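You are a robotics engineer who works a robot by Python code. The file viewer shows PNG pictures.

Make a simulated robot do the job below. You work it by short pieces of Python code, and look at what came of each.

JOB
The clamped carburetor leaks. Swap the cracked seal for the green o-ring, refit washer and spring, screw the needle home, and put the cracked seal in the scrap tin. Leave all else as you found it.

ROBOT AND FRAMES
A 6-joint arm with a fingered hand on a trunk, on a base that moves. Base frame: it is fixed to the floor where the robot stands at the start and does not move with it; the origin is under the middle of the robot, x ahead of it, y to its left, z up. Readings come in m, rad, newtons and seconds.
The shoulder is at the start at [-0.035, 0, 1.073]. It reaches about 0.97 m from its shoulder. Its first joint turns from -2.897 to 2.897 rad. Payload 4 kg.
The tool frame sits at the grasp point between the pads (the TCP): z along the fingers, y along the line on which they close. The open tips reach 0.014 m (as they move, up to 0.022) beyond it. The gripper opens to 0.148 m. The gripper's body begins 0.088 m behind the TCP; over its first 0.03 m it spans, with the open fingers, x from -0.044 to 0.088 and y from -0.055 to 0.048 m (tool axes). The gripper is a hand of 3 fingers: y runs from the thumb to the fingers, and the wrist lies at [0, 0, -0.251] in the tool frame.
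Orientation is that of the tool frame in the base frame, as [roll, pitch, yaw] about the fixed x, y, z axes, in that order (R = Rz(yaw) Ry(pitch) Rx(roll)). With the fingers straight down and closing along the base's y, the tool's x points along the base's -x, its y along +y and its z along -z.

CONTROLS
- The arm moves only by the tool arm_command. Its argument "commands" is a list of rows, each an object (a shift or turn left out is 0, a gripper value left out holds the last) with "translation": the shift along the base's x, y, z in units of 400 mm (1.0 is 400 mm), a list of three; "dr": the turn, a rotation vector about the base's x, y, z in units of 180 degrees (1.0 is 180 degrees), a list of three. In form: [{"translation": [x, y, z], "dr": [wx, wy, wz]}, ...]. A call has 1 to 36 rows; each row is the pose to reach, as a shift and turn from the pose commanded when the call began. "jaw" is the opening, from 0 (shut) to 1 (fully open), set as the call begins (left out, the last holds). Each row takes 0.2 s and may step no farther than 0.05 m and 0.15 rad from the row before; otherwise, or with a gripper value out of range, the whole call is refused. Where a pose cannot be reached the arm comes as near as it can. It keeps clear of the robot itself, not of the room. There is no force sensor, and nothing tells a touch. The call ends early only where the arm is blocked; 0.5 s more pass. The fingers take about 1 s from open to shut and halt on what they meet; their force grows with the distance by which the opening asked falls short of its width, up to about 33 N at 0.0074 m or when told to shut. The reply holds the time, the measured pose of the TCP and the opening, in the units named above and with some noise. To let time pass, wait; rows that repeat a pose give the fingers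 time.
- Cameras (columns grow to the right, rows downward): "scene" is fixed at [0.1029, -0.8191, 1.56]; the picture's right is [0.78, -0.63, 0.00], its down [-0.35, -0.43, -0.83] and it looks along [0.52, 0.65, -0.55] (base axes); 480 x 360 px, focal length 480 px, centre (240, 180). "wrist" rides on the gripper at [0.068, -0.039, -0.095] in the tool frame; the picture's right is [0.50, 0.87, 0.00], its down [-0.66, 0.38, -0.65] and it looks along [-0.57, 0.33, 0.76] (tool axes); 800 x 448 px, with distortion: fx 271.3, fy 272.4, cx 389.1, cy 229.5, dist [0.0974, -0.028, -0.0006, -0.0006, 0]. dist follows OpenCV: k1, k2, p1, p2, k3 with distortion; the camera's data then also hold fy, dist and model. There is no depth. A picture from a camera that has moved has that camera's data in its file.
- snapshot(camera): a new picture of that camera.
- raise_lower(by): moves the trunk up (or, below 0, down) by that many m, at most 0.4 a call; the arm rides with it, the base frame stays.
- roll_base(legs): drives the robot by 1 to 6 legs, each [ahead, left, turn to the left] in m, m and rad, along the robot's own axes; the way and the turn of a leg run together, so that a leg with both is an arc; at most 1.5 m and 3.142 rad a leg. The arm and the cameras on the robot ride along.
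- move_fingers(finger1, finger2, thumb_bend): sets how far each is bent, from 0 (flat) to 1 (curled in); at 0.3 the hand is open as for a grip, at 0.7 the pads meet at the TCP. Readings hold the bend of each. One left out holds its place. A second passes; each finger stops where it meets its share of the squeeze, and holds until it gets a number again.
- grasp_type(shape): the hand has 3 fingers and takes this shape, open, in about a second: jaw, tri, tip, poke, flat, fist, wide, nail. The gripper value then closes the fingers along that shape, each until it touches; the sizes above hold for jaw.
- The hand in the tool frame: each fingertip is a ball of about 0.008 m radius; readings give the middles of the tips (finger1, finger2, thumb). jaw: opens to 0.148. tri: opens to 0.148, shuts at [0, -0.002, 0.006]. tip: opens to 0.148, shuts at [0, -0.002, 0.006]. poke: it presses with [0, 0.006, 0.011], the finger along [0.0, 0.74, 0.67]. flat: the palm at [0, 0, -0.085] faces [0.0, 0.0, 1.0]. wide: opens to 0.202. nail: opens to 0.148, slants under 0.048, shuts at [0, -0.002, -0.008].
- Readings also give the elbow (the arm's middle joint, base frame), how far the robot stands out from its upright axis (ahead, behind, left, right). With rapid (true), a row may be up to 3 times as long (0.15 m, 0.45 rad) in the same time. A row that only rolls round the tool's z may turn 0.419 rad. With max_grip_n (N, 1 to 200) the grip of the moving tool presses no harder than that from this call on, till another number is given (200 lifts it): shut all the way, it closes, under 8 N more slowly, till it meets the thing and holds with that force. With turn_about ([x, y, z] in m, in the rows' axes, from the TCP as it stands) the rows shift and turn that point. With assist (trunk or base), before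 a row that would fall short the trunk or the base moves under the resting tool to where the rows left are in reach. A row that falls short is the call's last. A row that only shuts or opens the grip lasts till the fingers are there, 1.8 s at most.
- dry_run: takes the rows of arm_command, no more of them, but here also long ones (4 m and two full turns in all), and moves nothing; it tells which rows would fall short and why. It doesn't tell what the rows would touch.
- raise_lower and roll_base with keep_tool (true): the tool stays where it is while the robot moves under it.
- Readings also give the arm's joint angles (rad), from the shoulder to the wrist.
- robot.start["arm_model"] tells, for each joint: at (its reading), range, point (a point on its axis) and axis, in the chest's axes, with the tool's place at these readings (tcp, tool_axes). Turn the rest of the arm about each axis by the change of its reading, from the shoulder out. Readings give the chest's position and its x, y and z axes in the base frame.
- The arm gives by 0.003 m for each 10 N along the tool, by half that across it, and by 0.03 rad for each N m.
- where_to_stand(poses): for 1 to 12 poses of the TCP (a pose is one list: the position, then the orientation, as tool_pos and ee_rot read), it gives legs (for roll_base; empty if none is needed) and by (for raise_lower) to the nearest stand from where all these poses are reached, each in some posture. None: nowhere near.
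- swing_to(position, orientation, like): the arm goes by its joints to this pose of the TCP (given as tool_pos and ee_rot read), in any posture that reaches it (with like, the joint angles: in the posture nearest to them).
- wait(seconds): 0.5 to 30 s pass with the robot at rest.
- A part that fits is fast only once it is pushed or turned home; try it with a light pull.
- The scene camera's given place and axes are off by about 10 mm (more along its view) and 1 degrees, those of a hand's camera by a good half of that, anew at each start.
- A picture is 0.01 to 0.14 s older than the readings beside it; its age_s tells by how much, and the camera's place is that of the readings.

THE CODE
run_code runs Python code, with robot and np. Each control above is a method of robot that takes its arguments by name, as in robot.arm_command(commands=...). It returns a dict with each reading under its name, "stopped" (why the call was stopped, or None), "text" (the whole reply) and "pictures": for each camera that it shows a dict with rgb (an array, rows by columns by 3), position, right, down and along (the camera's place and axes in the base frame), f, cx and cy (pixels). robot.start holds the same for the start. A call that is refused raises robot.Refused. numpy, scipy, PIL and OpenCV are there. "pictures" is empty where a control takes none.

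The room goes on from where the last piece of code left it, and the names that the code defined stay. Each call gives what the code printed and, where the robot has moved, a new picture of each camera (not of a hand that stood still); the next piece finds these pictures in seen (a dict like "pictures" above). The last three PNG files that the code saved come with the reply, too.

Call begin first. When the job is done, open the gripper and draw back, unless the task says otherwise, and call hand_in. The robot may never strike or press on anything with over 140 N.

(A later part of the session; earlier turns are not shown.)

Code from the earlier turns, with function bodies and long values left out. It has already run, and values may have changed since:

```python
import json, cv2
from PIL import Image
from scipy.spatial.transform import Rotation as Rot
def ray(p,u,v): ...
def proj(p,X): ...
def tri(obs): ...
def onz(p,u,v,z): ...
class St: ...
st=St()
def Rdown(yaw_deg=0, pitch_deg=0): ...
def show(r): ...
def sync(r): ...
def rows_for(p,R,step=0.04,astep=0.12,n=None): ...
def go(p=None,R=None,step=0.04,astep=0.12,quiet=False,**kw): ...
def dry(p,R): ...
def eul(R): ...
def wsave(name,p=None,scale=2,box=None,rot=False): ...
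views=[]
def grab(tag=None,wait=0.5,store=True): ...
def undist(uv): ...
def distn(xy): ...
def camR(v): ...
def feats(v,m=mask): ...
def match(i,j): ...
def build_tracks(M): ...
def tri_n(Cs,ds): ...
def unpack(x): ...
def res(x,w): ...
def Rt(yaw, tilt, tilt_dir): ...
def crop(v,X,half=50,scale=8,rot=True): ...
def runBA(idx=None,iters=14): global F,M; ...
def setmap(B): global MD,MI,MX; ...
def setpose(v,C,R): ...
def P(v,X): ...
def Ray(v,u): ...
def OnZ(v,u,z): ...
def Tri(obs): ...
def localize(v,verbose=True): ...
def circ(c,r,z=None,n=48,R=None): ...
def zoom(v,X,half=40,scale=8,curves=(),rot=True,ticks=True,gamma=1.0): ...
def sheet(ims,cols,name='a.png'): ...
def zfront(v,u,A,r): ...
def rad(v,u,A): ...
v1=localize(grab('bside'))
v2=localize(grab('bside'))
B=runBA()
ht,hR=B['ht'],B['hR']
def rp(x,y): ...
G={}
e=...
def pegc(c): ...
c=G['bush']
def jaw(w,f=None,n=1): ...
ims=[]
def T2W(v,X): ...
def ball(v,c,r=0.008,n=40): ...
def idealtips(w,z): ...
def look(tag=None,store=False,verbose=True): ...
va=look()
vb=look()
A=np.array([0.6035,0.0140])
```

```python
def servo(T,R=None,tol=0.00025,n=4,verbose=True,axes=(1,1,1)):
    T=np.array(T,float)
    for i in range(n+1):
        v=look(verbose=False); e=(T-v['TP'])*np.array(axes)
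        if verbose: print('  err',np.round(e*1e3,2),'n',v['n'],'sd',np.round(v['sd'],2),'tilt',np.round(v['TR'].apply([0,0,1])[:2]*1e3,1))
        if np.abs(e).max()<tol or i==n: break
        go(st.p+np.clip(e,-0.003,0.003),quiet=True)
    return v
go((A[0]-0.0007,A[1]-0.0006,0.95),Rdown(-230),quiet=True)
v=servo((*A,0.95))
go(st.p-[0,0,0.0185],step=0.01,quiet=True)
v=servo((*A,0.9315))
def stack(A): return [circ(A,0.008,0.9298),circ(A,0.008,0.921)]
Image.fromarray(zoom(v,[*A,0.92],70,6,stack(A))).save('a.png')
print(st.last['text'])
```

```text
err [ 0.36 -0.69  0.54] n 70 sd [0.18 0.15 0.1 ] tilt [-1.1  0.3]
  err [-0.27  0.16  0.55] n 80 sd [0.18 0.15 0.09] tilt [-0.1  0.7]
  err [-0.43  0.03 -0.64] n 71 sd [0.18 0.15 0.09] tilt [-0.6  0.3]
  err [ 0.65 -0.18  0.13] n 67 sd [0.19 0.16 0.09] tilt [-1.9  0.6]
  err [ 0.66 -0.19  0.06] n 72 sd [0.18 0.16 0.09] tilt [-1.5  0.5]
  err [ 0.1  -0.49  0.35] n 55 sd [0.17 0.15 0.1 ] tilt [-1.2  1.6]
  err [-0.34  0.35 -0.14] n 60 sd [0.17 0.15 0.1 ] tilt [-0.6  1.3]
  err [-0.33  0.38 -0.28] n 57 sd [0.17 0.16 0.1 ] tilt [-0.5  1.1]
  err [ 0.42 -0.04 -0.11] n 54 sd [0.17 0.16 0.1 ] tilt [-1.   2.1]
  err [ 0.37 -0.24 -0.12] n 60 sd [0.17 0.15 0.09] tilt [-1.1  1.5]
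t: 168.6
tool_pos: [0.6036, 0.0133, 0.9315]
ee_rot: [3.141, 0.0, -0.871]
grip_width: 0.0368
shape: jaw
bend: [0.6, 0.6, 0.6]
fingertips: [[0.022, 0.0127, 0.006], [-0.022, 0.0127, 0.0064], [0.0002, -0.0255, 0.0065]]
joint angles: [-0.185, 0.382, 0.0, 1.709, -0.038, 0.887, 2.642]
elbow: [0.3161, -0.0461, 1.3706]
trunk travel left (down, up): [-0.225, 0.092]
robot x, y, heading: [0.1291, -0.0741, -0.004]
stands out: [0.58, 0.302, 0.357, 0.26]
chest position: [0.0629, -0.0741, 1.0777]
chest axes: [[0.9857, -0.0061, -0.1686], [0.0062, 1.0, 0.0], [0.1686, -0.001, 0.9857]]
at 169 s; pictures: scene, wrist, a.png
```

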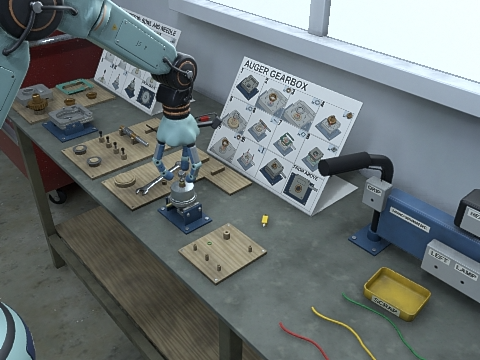

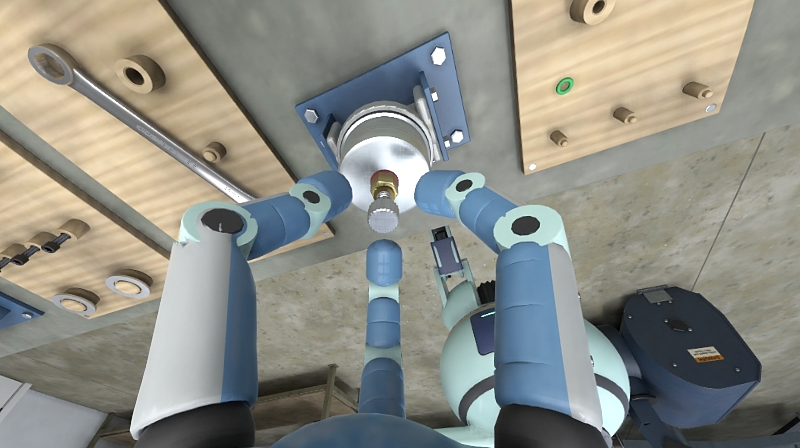

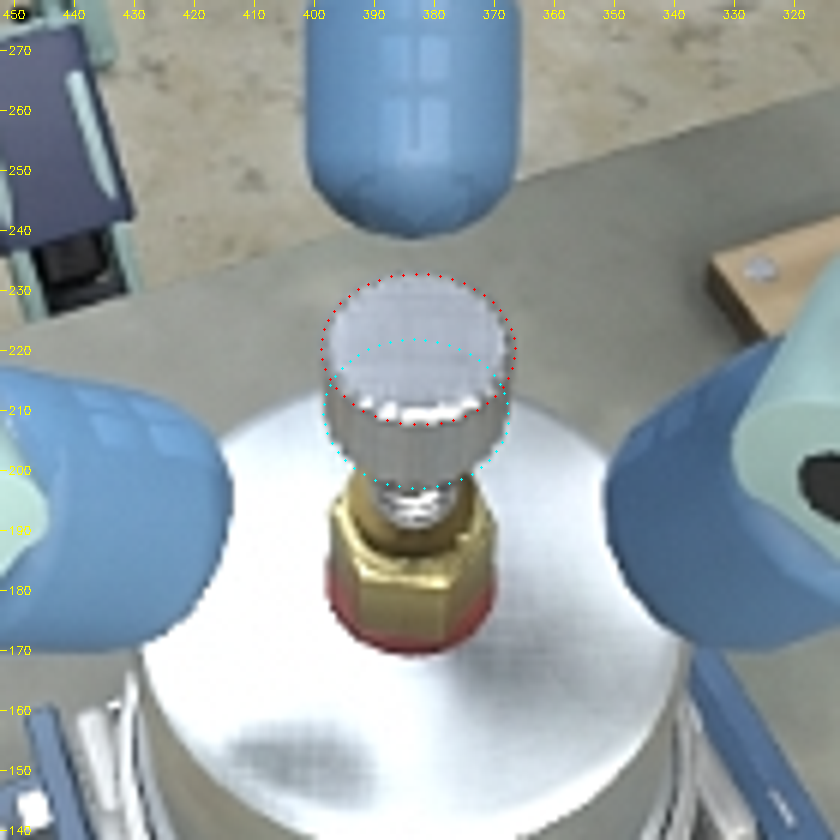

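```python
st.yaw=-230
def roll(to,dz=0,step=12,**kw):
    # turn about the vertical through the TCP to yaw `to`
    d=to-st.yaw; n=max(1,int(np.ceil(abs(d)/step)))
    rows=[]
    for i in range(1,n+1):
        rv=Rot.from_euler('z',d*i/n,degrees=True).as_rotvec()/np.pi
        rows.append({'translation':[0,0,float(dz*i/n/0.4)],'dr':list(map(float,rv))})
    r=robot.arm_command(commands=rows,**kw); st.last=r
    if r['stopped']:
        print('STOPPED',r['text']); sync(r); st.yaw=yaw_of(st.R,st.yaw+d/2)
    else:
        st.R=Rot.from_euler('z',d,degrees=True)*st.R; st.p=st.p+[0,0,dz]; st.yaw=to
    return r
def yaw_of(R,near):
    y=np.degrees((R*Rdown(0).inv()).as_euler('xyz')[2]); return y+360*round((near-y)/360)
go(st.p+[0.0002,-0.0001,0],quiet=True)
r=jaw(0.0,f=20); v0=look(); print(v0['w'],v0['tips'])
r=roll(-215,step=5); v1=look(); print(v1['w'],v1['tips'])
r=roll(-140,dz=0.0003,step=8); v2=look(); print(v2['w'],v2['tips'])
sheet([zoom(v,[*A,0.92],40,6,stack(A)) for v in (v0,v1,v2)],3)
```

```text
loc n 73 TP [603.46  14.12 931.14] sd [0.16 0.15 0.09] TP-cmd [ 0.31  1.3  -0.77] rot-cmd [1.  2.3 1. ]
0.0115 [[ 0.0113  0.0061  0.0063]
 [-0.0106  0.0068  0.0059]
 [-0.0002 -0.0132  0.005 ]]
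loc n 57 TP [604.1   13.42 930.98] sd [0.16 0.18 0.1 ] TP-cmd [ 0.95  0.59 -0.93] rot-cmd [-2.6  1.3 -1.4]
0.0107 [[ 0.0092  0.0071  0.0061]
 [-0.012   0.0054  0.0066]
 [-0.0002 -0.0132  0.005 ]]
loc n 71 TP [602.98  13.71 931.48] sd [0.14 0.11 0.19] TP-cmd [-0.17  0.88 -0.72] rot-cmd [ 0.2 -3.1 -0.3]
0.011 [[ 0.0106  0.0058  0.0057]
 [-0.0102  0.0067  0.0061]
 [-0.0002 -0.0132  0.005 ]]
at 176 s; pictures: scene, wrist, a.png
```

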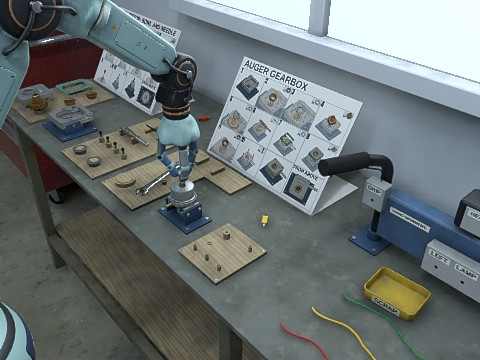

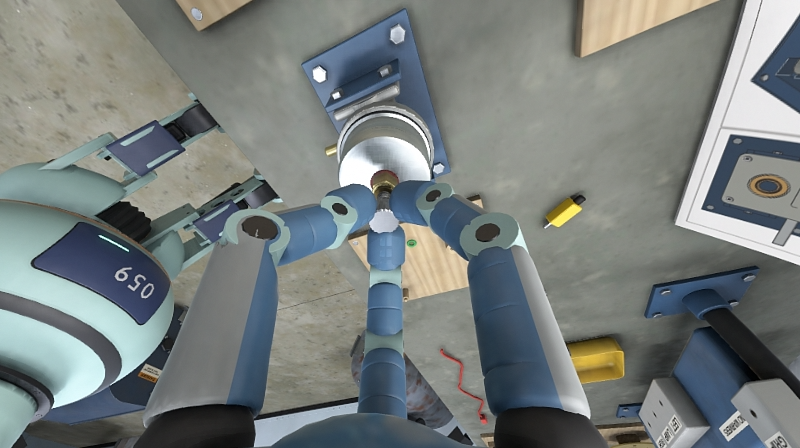

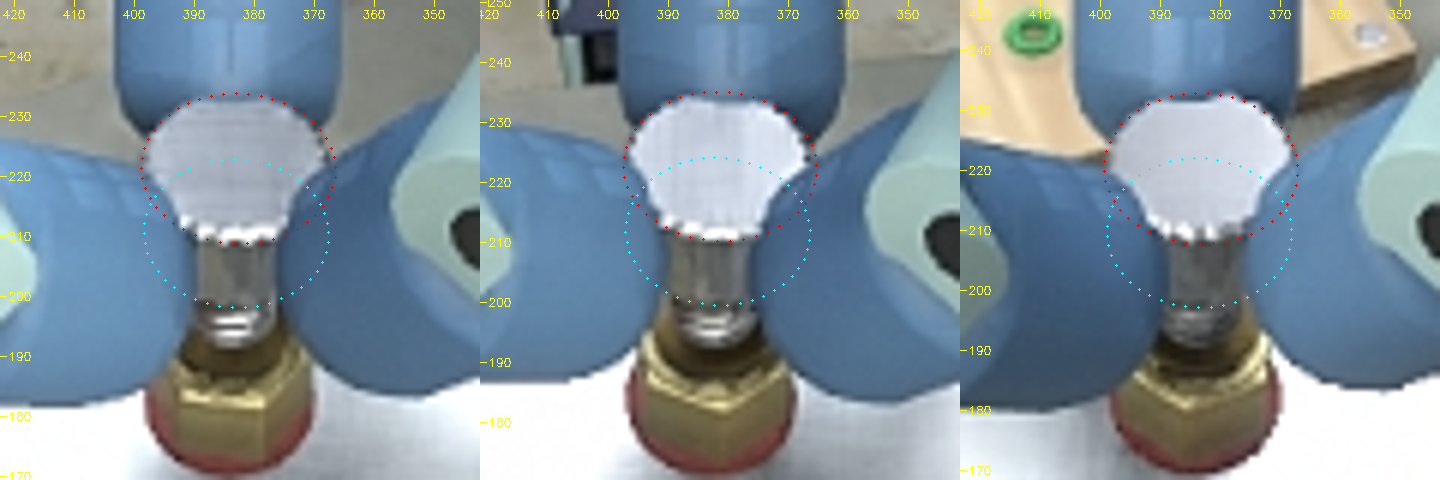

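```python
r=roll(-30,dz=0.0003,step=10); v1=look(); print(v1['w'],v1['q'][-1])
r=roll(80,dz=0.0003,step=10); v2=look(); print(v2['w'],v2['q'][-1])
jaw(0.032); v3=look()
sheet([zoom(v,[*A,0.92],40,6,stack(A)) for v in (v1,v2,v3)],3)
```

```text
loc n 273 TP [603.48  13.95 931.63] sd [0.05 0.07 0.05] TP-cmd [ 0.32  1.12 -0.88] rot-cmd [ 2.3  0.9 -1.3]
0.011 -0.845
loc n 95 TP [603.76  13.81 932.18] sd [0.12 0.09 0.16] TP-cmd [ 0.61  0.99 -0.63] rot-cmd [-2.1  1.8  3.1]
0.0106 -2.768
loc n 101 TP [603.65  13.78 932.25] sd [0.12 0.09 0.16] TP-cmd [ 0.5   0.96 -0.56] rot-cmd [-2.2  0.6  2.6]
at 184 s; pictures: scene, wrist, a.png
```

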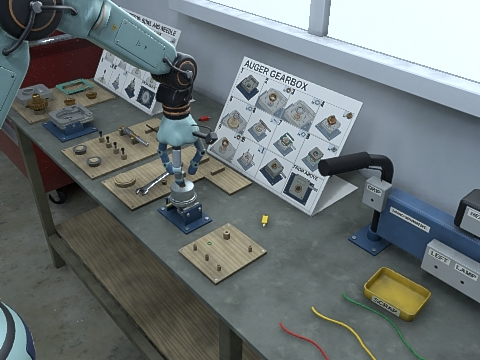

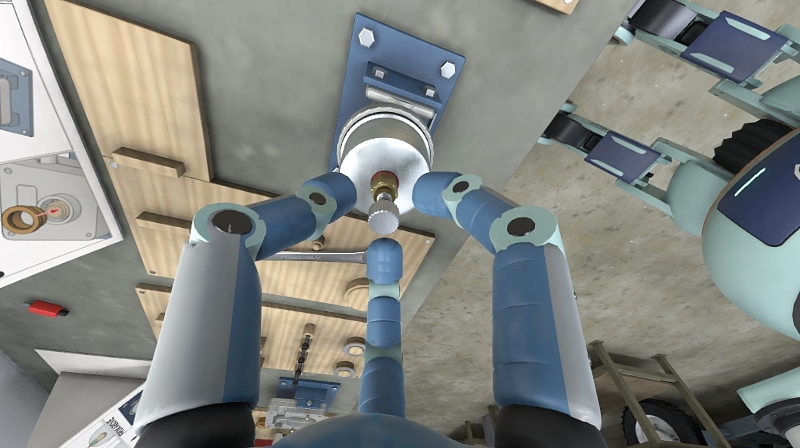

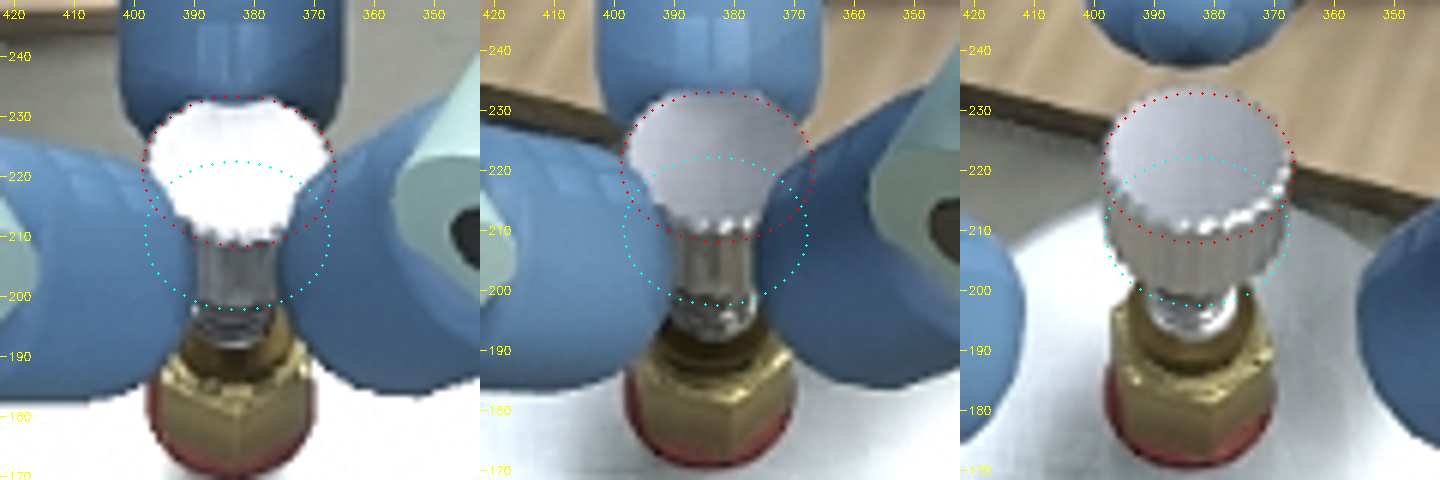

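```python
turns=[310]
def stackz(A,dz): return [circ(A,0.008,0.9298+dz),circ(A,0.008,0.921+dz)]
def unstroke(f=15,dz=0.0007):
    roll(-230,step=20)
    jaw(0.0,f=f)
    roll(80,dz=dz,step=12); va=look()
    jaw(0.032); vb=look(verbose=False); turns.append(310)
    print('w',va['w'])
    return va,vb
ims=[]
for k in range(2):
    va,vb=unstroke(); ims.append(zoom(vb,[*A,0.92],36,8,stackz(A,0.0007*len(turns))))
sheet(ims,2)
```

```text
loc n 102 TP [603.73  13.88 932.55] sd [0.12 0.09 0.16] TP-cmd [ 0.57  1.05 -0.96] rot-cmd [-4.4  2.4 -2. ]
w 0.0129
loc n 89 TP [603.24  14.66 934.02] sd [0.12 0.1  0.19] TP-cmd [ 0.08  1.83 -0.18] rot-cmd [-0.9  2.1 -1.2]
w 0.0114
at 210 s; pictures: scene, wrist, a.png
```

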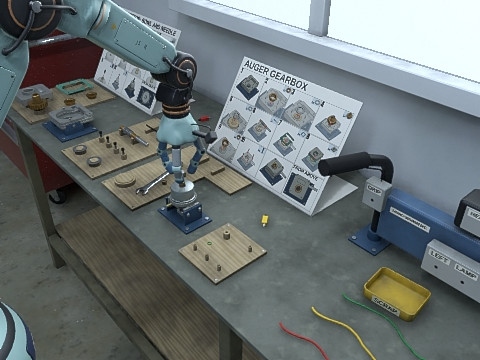

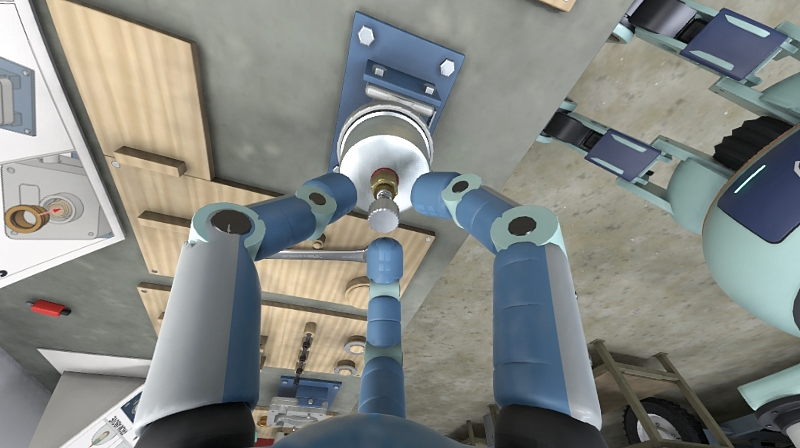

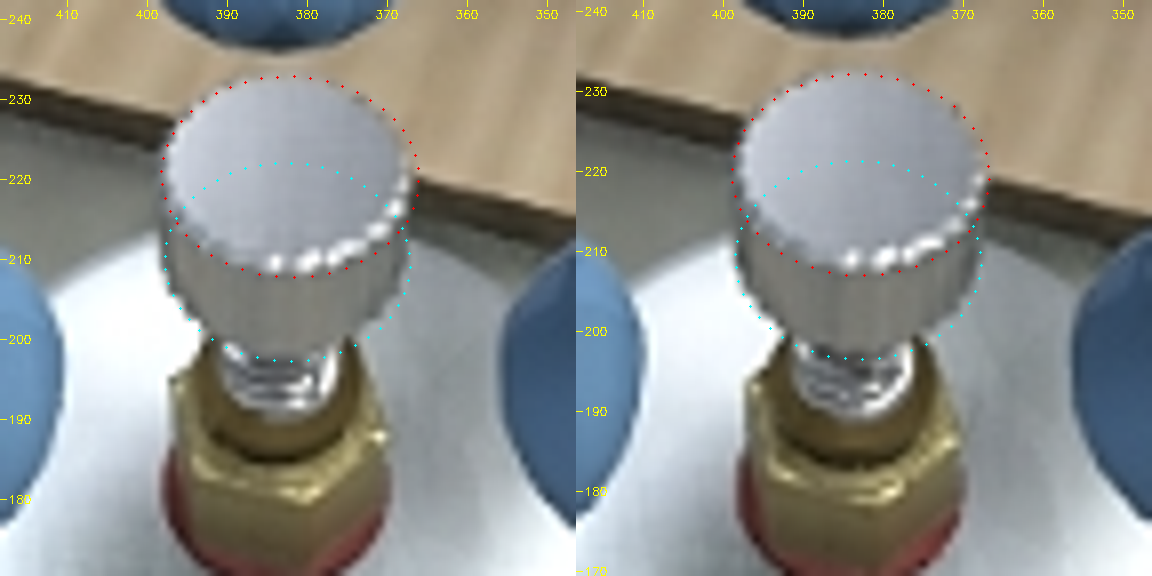

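```python
def stroke_pull():
    roll(-230,step=20)
    jaw(0.0,f=12)
    roll(80,dz=0.0007,step=12); va=look(); turns.append(310)
    go(st.p+[0,0,0.002],quiet=True); vb=look()
    print('w',va['w'],vb['w'],'tips z',va['tips'][:,2],vb['tips'][:,2])
    return va,vb
va,vb=stroke_pull()
sheet([zoom(v,[*A,0.92],36,8,stackz(A,0.0007*len(turns))) for v in (va,vb)],2)
```

```text
loc n 84 TP [603.43  14.25 934.72] sd [0.14 0.11 0.17] TP-cmd [ 0.28  1.42 -0.19] rot-cmd [-0.9 -1.6  2.3]
loc n 91 TP [603.72  14.48 934.87] sd [0.13 0.1  0.18] TP-cmd [ 0.57  1.65 -2.04] rot-cmd [-0.7 -0.6 -1.4]
w 0.0104 0.0103 tips z [0.005  0.0057 0.0055] [0.005  0.006  0.0055]
at 223 s; pictures: scene, wrist, a.png
```

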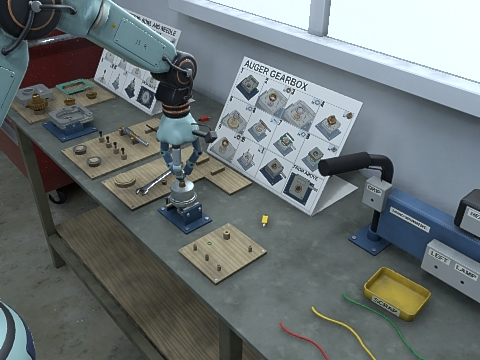

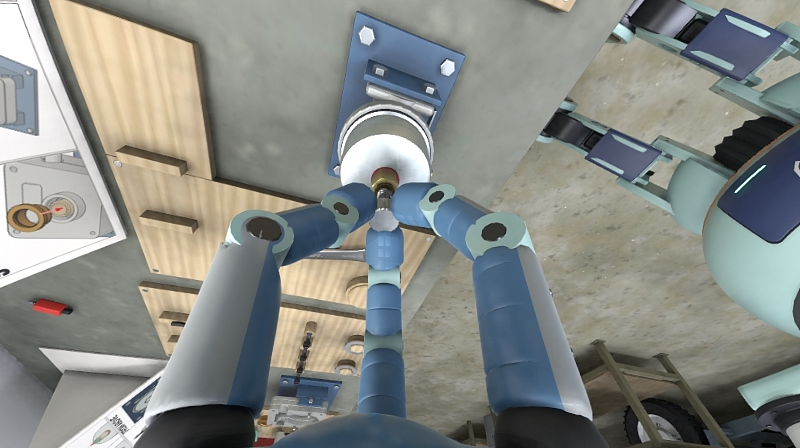

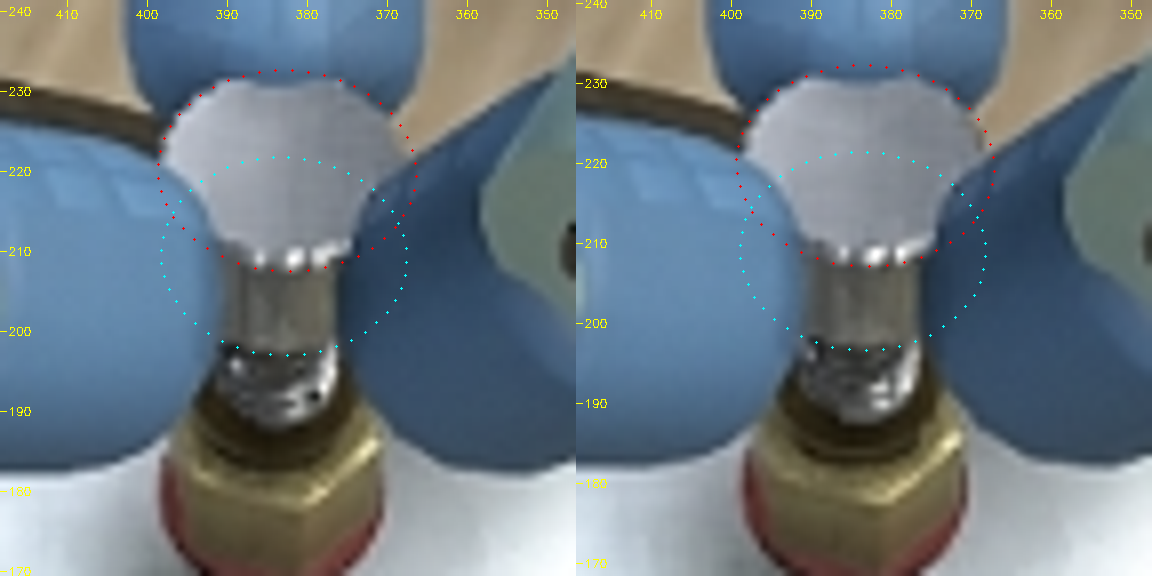

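```python
go(st.p-[0,0,0.0026],quiet=True); jaw(0.032); v=look()
va,vb=stroke_pull()
sheet([zoom(v,[*A,0.92],36,8,stackz(A,0.0007*len(turns))) for v in (va,vb)],2)
```

```text
loc n 102 TP [603.5   14.27 934.7 ] sd [0.12 0.1  0.16] TP-cmd [0.35 1.45 0.39] rot-cmd [-1.3 -0.4 -1.4]
loc n 93 TP [604.05  13.83 935.15] sd [0.13 0.1  0.19] TP-cmd [0.9  1.   0.15] rot-cmd [ 0.8  4.6 -3.8]
loc n 93 TP [603.38  14.41 937.03] sd [0.13 0.09 0.18] TP-cmd [0.23 1.58 0.03] rot-cmd [ 0.9  4.6 -4.4]
w 0.012 0.0122 tips z [0.0066 0.0051 0.0057] [0.0066 0.0058 0.0057]
at 237 s; pictures: scene, wrist, a.png
```

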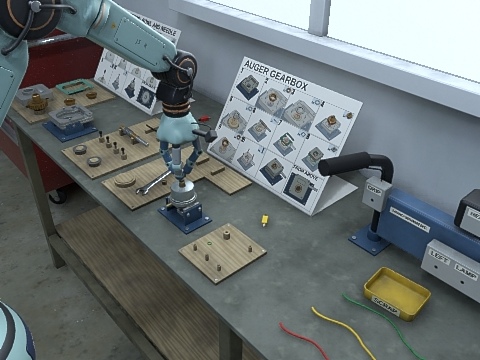

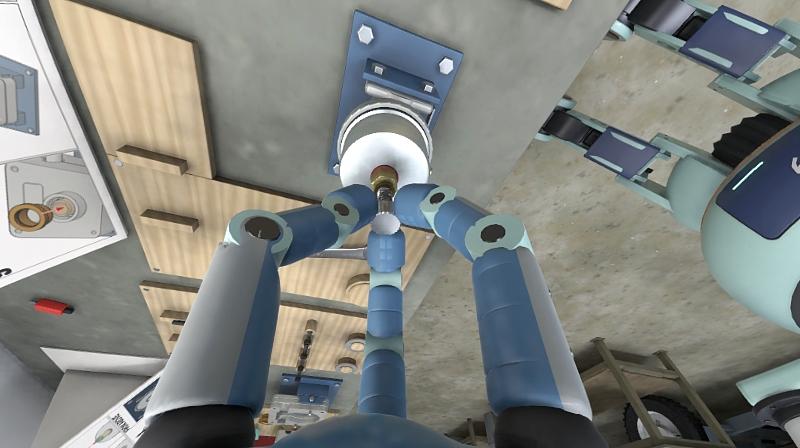

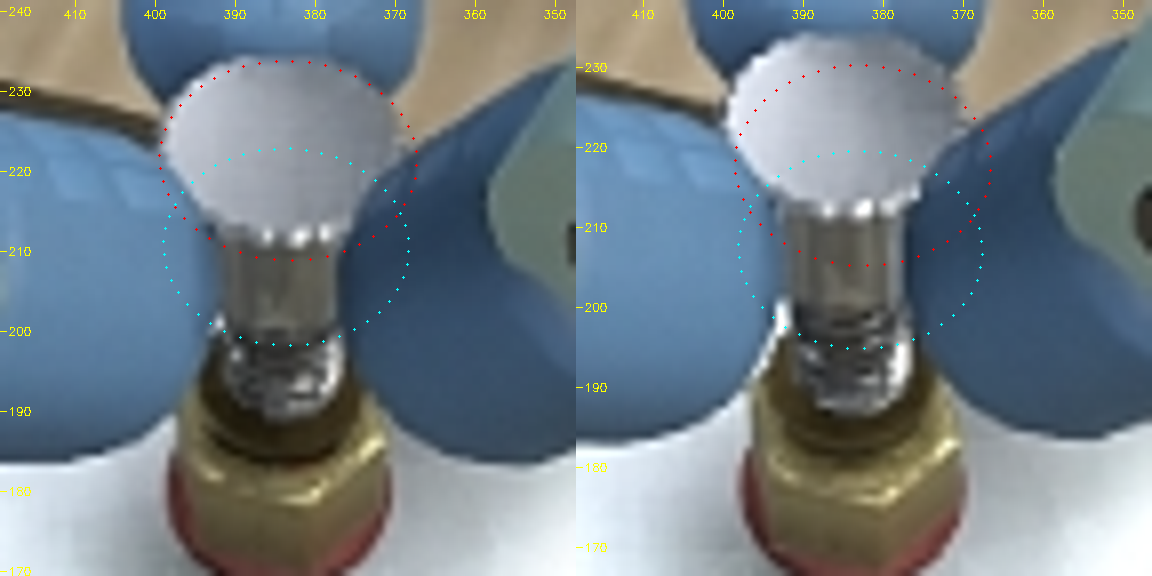

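```python
go(st.p-[0,0,0.002],quiet=True); jaw(0.032); va=look()
roll(-10,step=20); vb=look()
roll(-100,step=20); vc=look()
sheet([zoom(v,[*A,0.92],32,8,stackz(A,0.0035)) for v in (va,vb,vc)],3)
```

```text
loc n 97 TP [603.79  14.08 934.97] sd [0.12 0.09 0.17] TP-cmd [ 0.64  1.26 -0.04] rot-cmd [ 0.6  4.6 -4.3]
loc n 255 TP [603.21  13.49 935.75] sd [0.06 0.06 0.06] TP-cmd [0.06 0.66 0.74] rot-cmd [ 3.2 -2.7  3. ]
loc n 132 TP [602.89  13.42 934.52] sd [0.12 0.1  0.14] TP-cmd [-0.26  0.59 -0.48] rot-cmd [-3.9 -1.1  0.6]
at 243 s; pictures: scene, wrist, a.png
```

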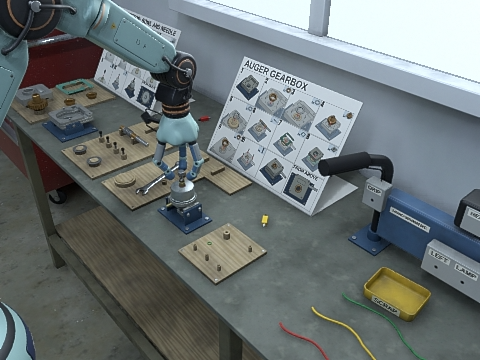

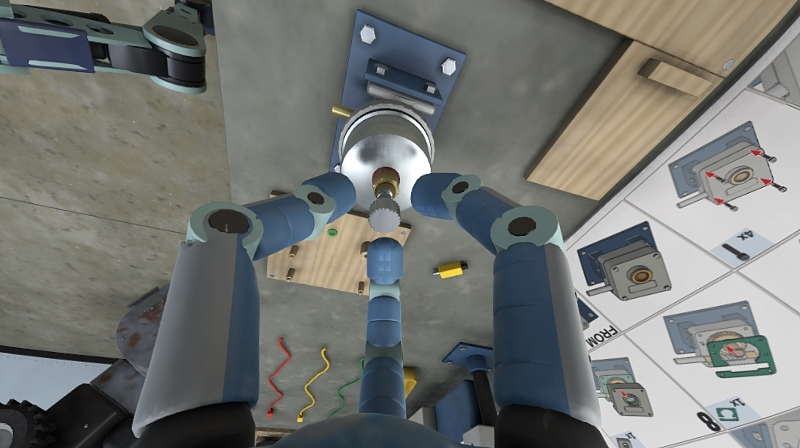

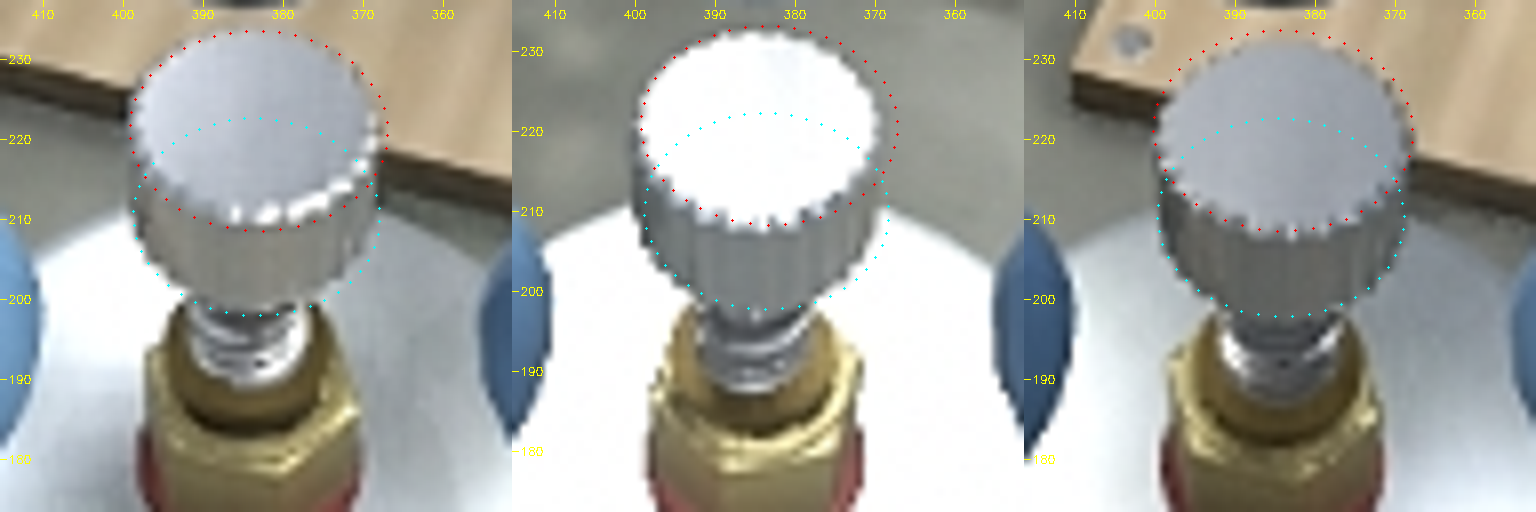

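```python
def servo(T,tol=0.0003,n=5,verbose=True,axes=(1,1,1),gain=0.6,pt=(0,0,0)):
    T=np.array(T,float)
    for i in range(n+1):
        v=look(verbose=False); e=(T-T2W(v,pt))*np.array(axes)
        if verbose: print('  err',np.round(e*1e3,2),'n',v['n'],'sd',np.round(v['sd'],2),'tilt',np.round(v['TR'].apply([0,0,1])[:2]*1e3,1))
        if np.abs(e).max()<tol or i==n: break
        g=np.where(np.abs(e)>0.001,0.85,gain)
        go(st.p+np.clip(e*g,-0.003,0.003),quiet=True)
    return v
roll(-30,step=20)
v=servo((0.6036,0.0143,0.9346))
jaw(0.0,f=6); va=look(); print(va['w'],va['tips'])
go(st.p+[0,0,0.004],step=0.002,quiet=True); vb=look()
go(st.p+[0,0,0.006],step=0.002,quiet=True); vc=look()
sheet([zoom(v,[*A,0.92],36,7,stackz(A,0.0033+v['TP'][2]-va['TP'][2])) for v in (va,vb,vc)],3)
```

```text
err [ 0.55  1.04 -0.55] n 263 sd [0.05 0.07 0.06] tilt [3.8 2.3]
  err [-0.04  0.33 -0.47] n 278 sd [0.05 0.06 0.05] tilt [4.1 2.3]
  err [-0.07  0.34 -0.45] n 283 sd [0.05 0.06 0.05] tilt [4.1 2.4]
  err [ 0.72 -0.3   0.48] n 276 sd [0.05 0.07 0.06] tilt [3.6 2.4]
  err [-0.21 -0.32 -0.34] n 271 sd [0.05 0.07 0.05] tilt [3.8 2.6]
  err [-0.17 -0.38 -0.29] n 286 sd [0.05 0.06 0.05] tilt [4.1 2.5]
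loc n 263 TP [603.3   14.09 934.32] sd [0.05 0.07 0.06] TP-cmd [-0.42  0.35  0.12] rot-cmd [ 2.  -4.   2.9]
0.0125 [[ 0.0123  0.0069  0.0056]
 [-0.012   0.0065  0.0049]
 [ 0.0008 -0.0132  0.0063]]
loc n 282 TP [603.89  14.75 937.86] sd [0.05 0.07 0.05] TP-cmd [ 0.16  1.01 -0.35] rot-cmd [ 2.2 -4.1  3. ]
loc n 290 TP [603.59  13.84 943.24] sd [0.05 0.07 0.05] TP-cmd [-0.13  0.11 -0.97] rot-cmd [ 2.6 -4.4  3.2]
at 255 s; pictures: scene, wrist, a.png
```

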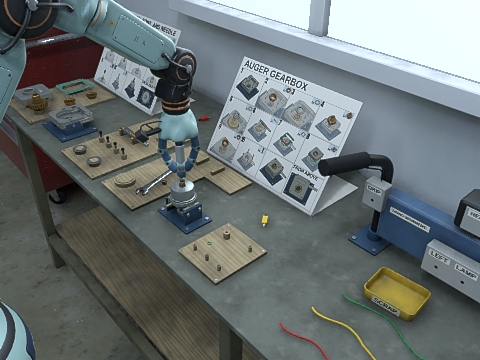

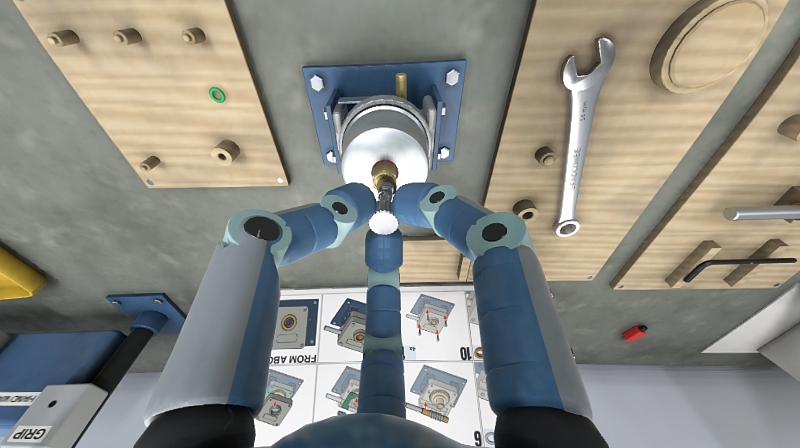

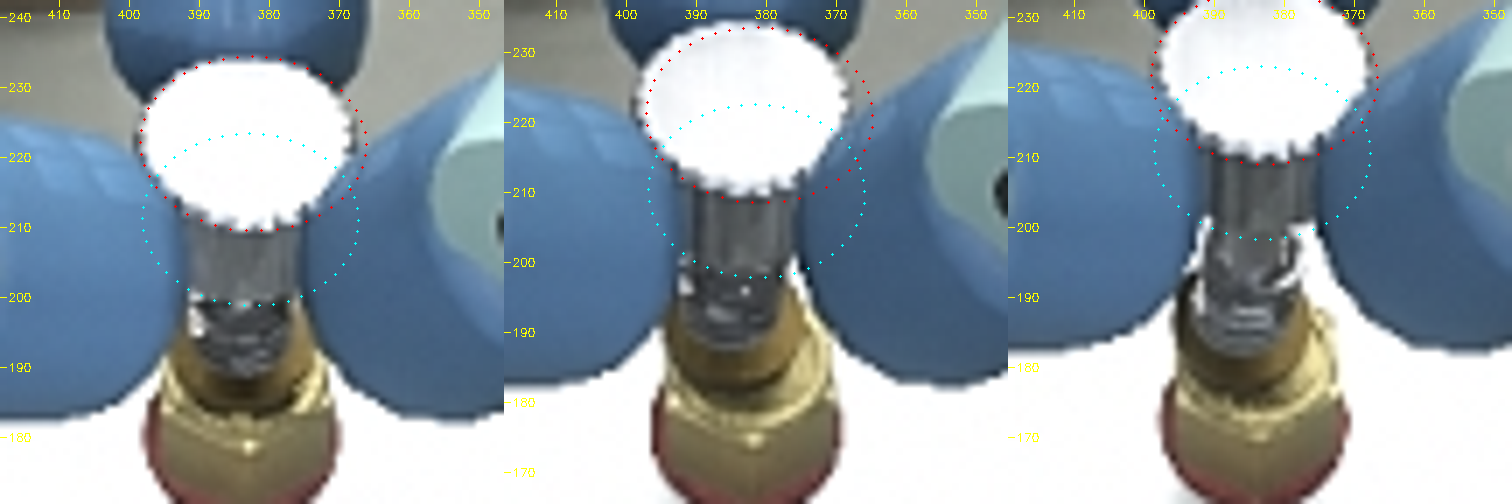

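```python
def stk(A): return [circ(A,0.006,0.9092),circ(A,0.0043,0.9095),circ(A,0.0088,0.894)]
sheet([zoom(v,[*A,0.912],24,10,c,gamma=0.7) for c in ([],stk(A)) for v in (va,vb,vc)],3)
```

```text
at 255 s; pictures: a.png
```

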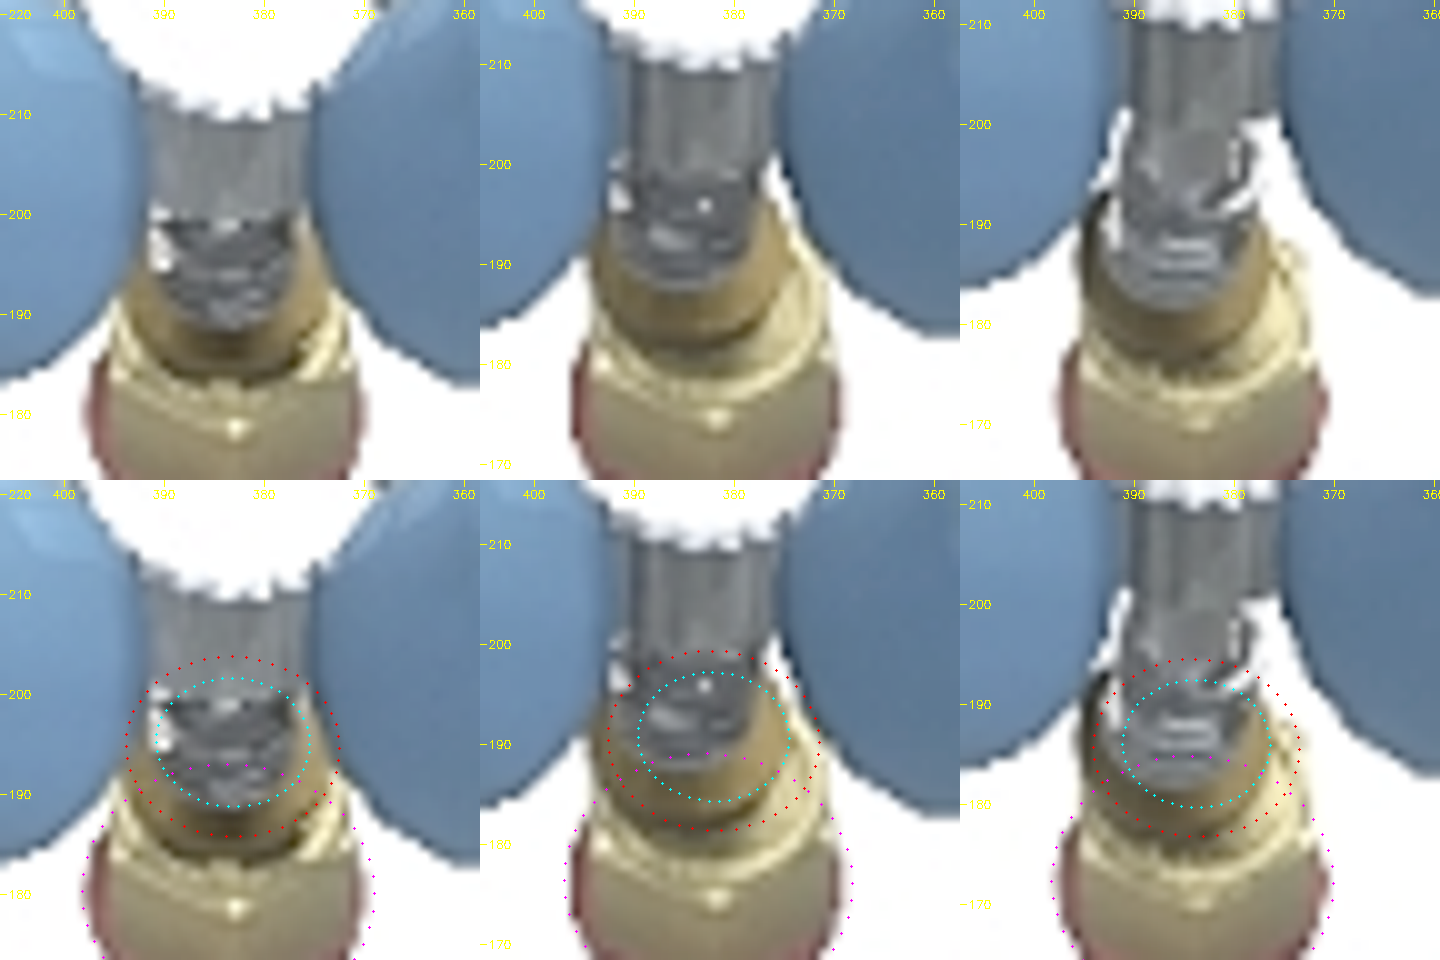

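```python
vs=[]
for k in range(4):
    go(st.p+[0,0,0.005],step=0.001,quiet=True); vs.append(look())
sheet([zoom(v,[*A,0.925],36,7,[]) for v in vs]+[zoom(v,[*A,0.925],36,7,stk(A),gamma=0.7) for v in vs],4)
```

```text
loc n 306 TP [603.59  14.02 948.34] sd [0.06 0.06 0.06] TP-cmd [-0.14  0.29 -0.86] rot-cmd [ 2.1 -4.3  2.8]
loc n 300 TP [604.03  14.57 953.18] sd [0.06 0.07 0.06] TP-cmd [ 0.3   0.83 -1.03] rot-cmd [ 2.5 -4.4  3.1]
loc n 322 TP [604.04  14.62 958.  ] sd [0.06 0.07 0.05] TP-cmd [ 0.32  0.89 -1.21] rot-cmd [ 2.2 -4.1  3. ]
loc n 319 TP [603.88  14.55 963.89] sd [0.06 0.07 0.06] TP-cmd [ 0.15  0.82 -0.31] rot-cmd [ 2.2 -4.2  3. ]
at 263 s; pictures: scene, wrist
```

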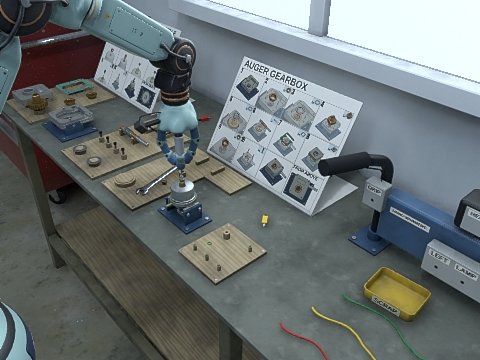

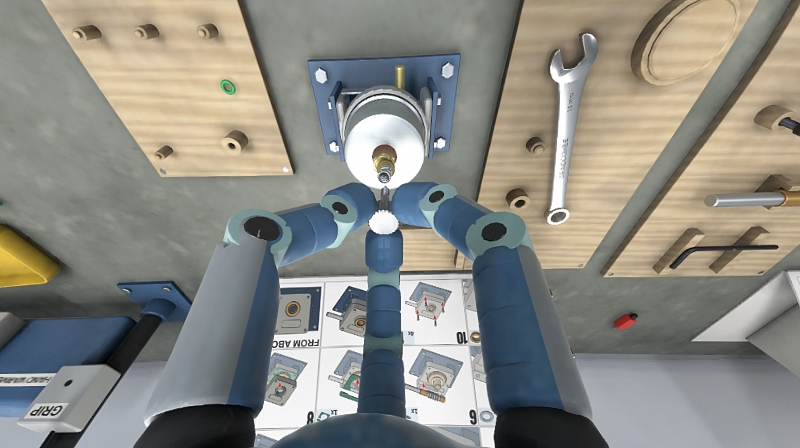

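```python
sheet([zoom(v,[*A,0.928],36,7,[]) for v in vs[1:]]+[zoom(v,[*A,0.928],36,7,stk(A),gamma=0.7) for v in vs[1:]],3)
```

```text
at 263 s; pictures: a.png
```

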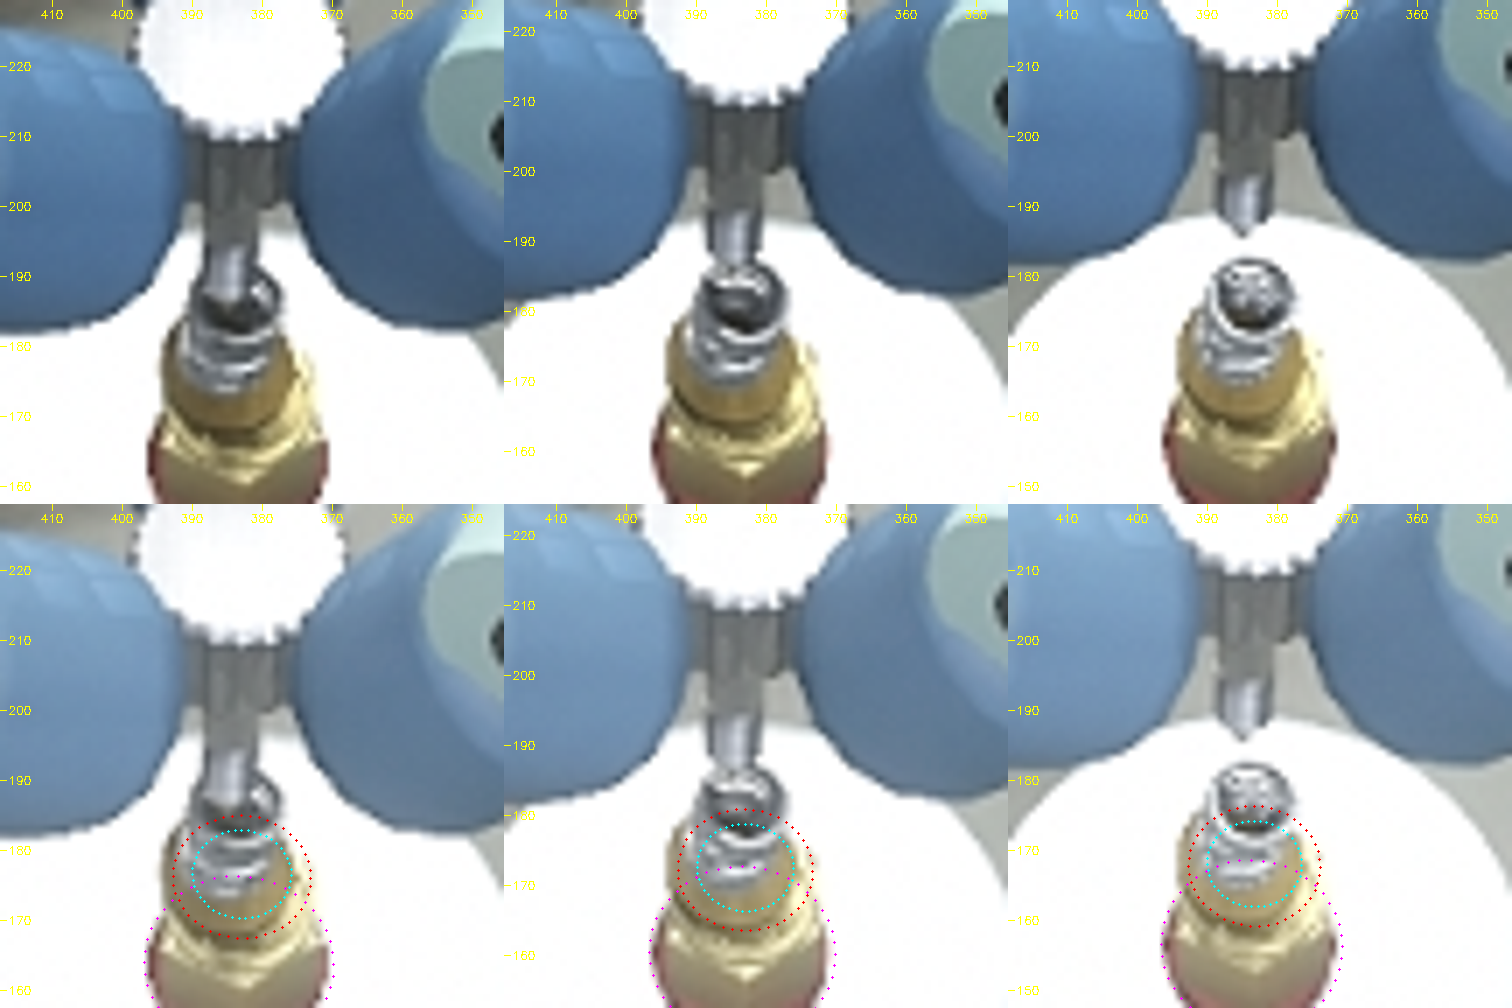

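```python
rdir=np.array([ht[0],ht[1],0]); rdir/=np.linalg.norm(rdir); tdir=np.cross([0,0,1],rdir)
def tool_ray(u): 
    d=hR.apply([*undist(u)[0],1]); return ht,d/np.linalg.norm(d)
def tool_onaxis(u,r=0):
    o,d=tool_ray(u); t=(r-o@rdir)/(d@rdir); return o+t*d
def tool_onz(u,z):
    o,d=tool_ray(u); return o+d*(z-o[2])/d[2]
print('tip',tool_onaxis((385,185.5)),'head top',tool_onaxis((383.4,221.7)),'shank end',tool_onaxis((385,189.5)))
go(st.p+[0,0,0.015],step=0.005,quiet=True)
go((0.6297,-0.1251,0.98),step=0.02,quiet=True)
go((0.6297,-0.1251,0.875),step=0.02,quiet=True); v=look()
Image.fromarray(zoom(v,(384,195),45,9,[circ(G['bush'],0.003,n=20),circ(G['bush'],0.008)])).save('a.png')
```

```text
tip [0.0003 0.0006 0.035 ] head top [0.0002 0.0004 0.0016] shank end [0.0004 0.0007 0.0307]
loc n 131 TP [ 629.72 -125.15  874.  ] sd [0.04 0.05 0.06] TP-cmd [ 0.02 -0.05 -1.  ] rot-cmd [-2.4  1.7  2.3]
at 268 s; pictures: scene, wrist, a.png
```

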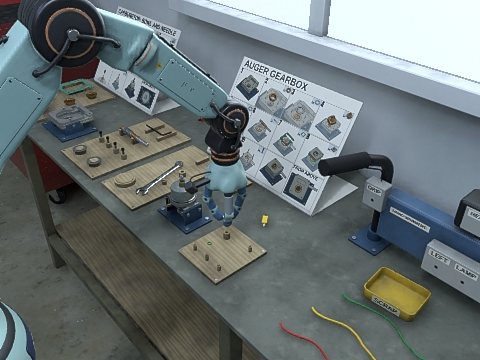

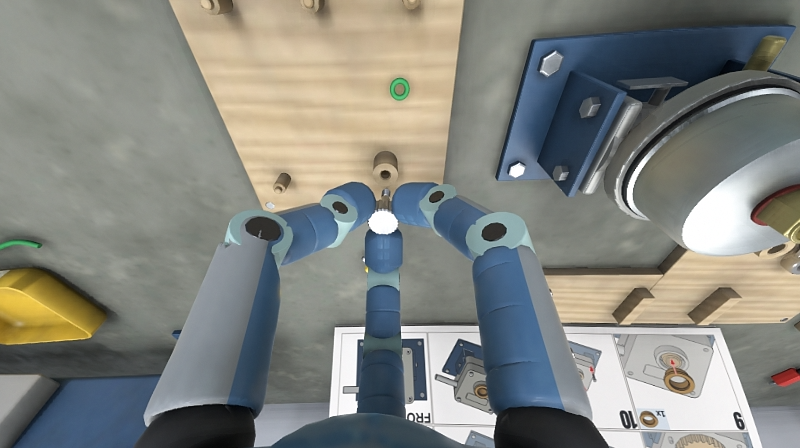

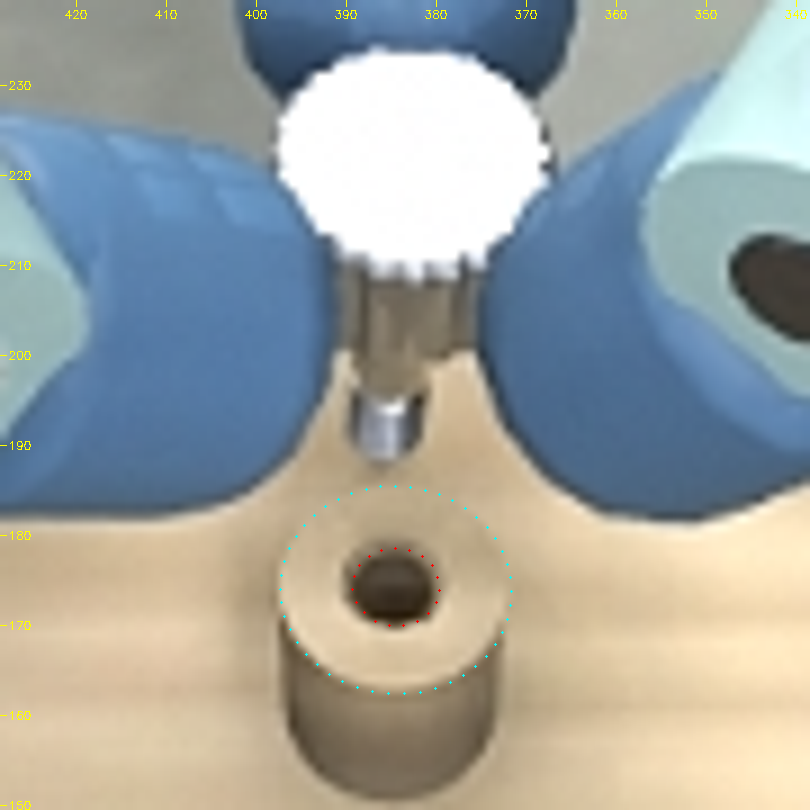

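```python
tip=tool_onaxis((385.7,186)); print(tip)
go(st.p-[0,0,0.009],step=0.003,quiet=True)
v=servo((0.6297,-0.1251,0.830),pt=tip,tol=0.0004,n=3)
vs=[v]
for dz in (0.006,0.006):
    go(st.p-[0,0,dz],step=0.0015,quiet=True); vs.append(look())
sheet([zoom(v,(384,198),36,7,[circ(G['bush'],0.003,n=20)]) for v in vs],3)
```

```text
[0.0005 0.001  0.0344]
  err [-0.61 -1.85 -1.21] n 122 sd [0.04 0.05 0.07] tilt [-1.5 -2.8]
  err [-0.31 -0.28  0.25] n 110 sd [0.04 0.05 0.07] tilt [-1.8 -2.9]
loc n 94 TP [ 629.48 -126.51  858.54] sd [0.05 0.06 0.07] TP-cmd [ 0.14  0.16 -0.43] rot-cmd [-2.5  2.1  2.4]
loc n 84 TP [ 629.68 -126.23  851.51] sd [0.05 0.06 0.07] TP-cmd [ 0.35  0.44 -1.46] rot-cmd [-2.6  1.7  2. ]
at 274 s; pictures: scene, wrist, a.png
```

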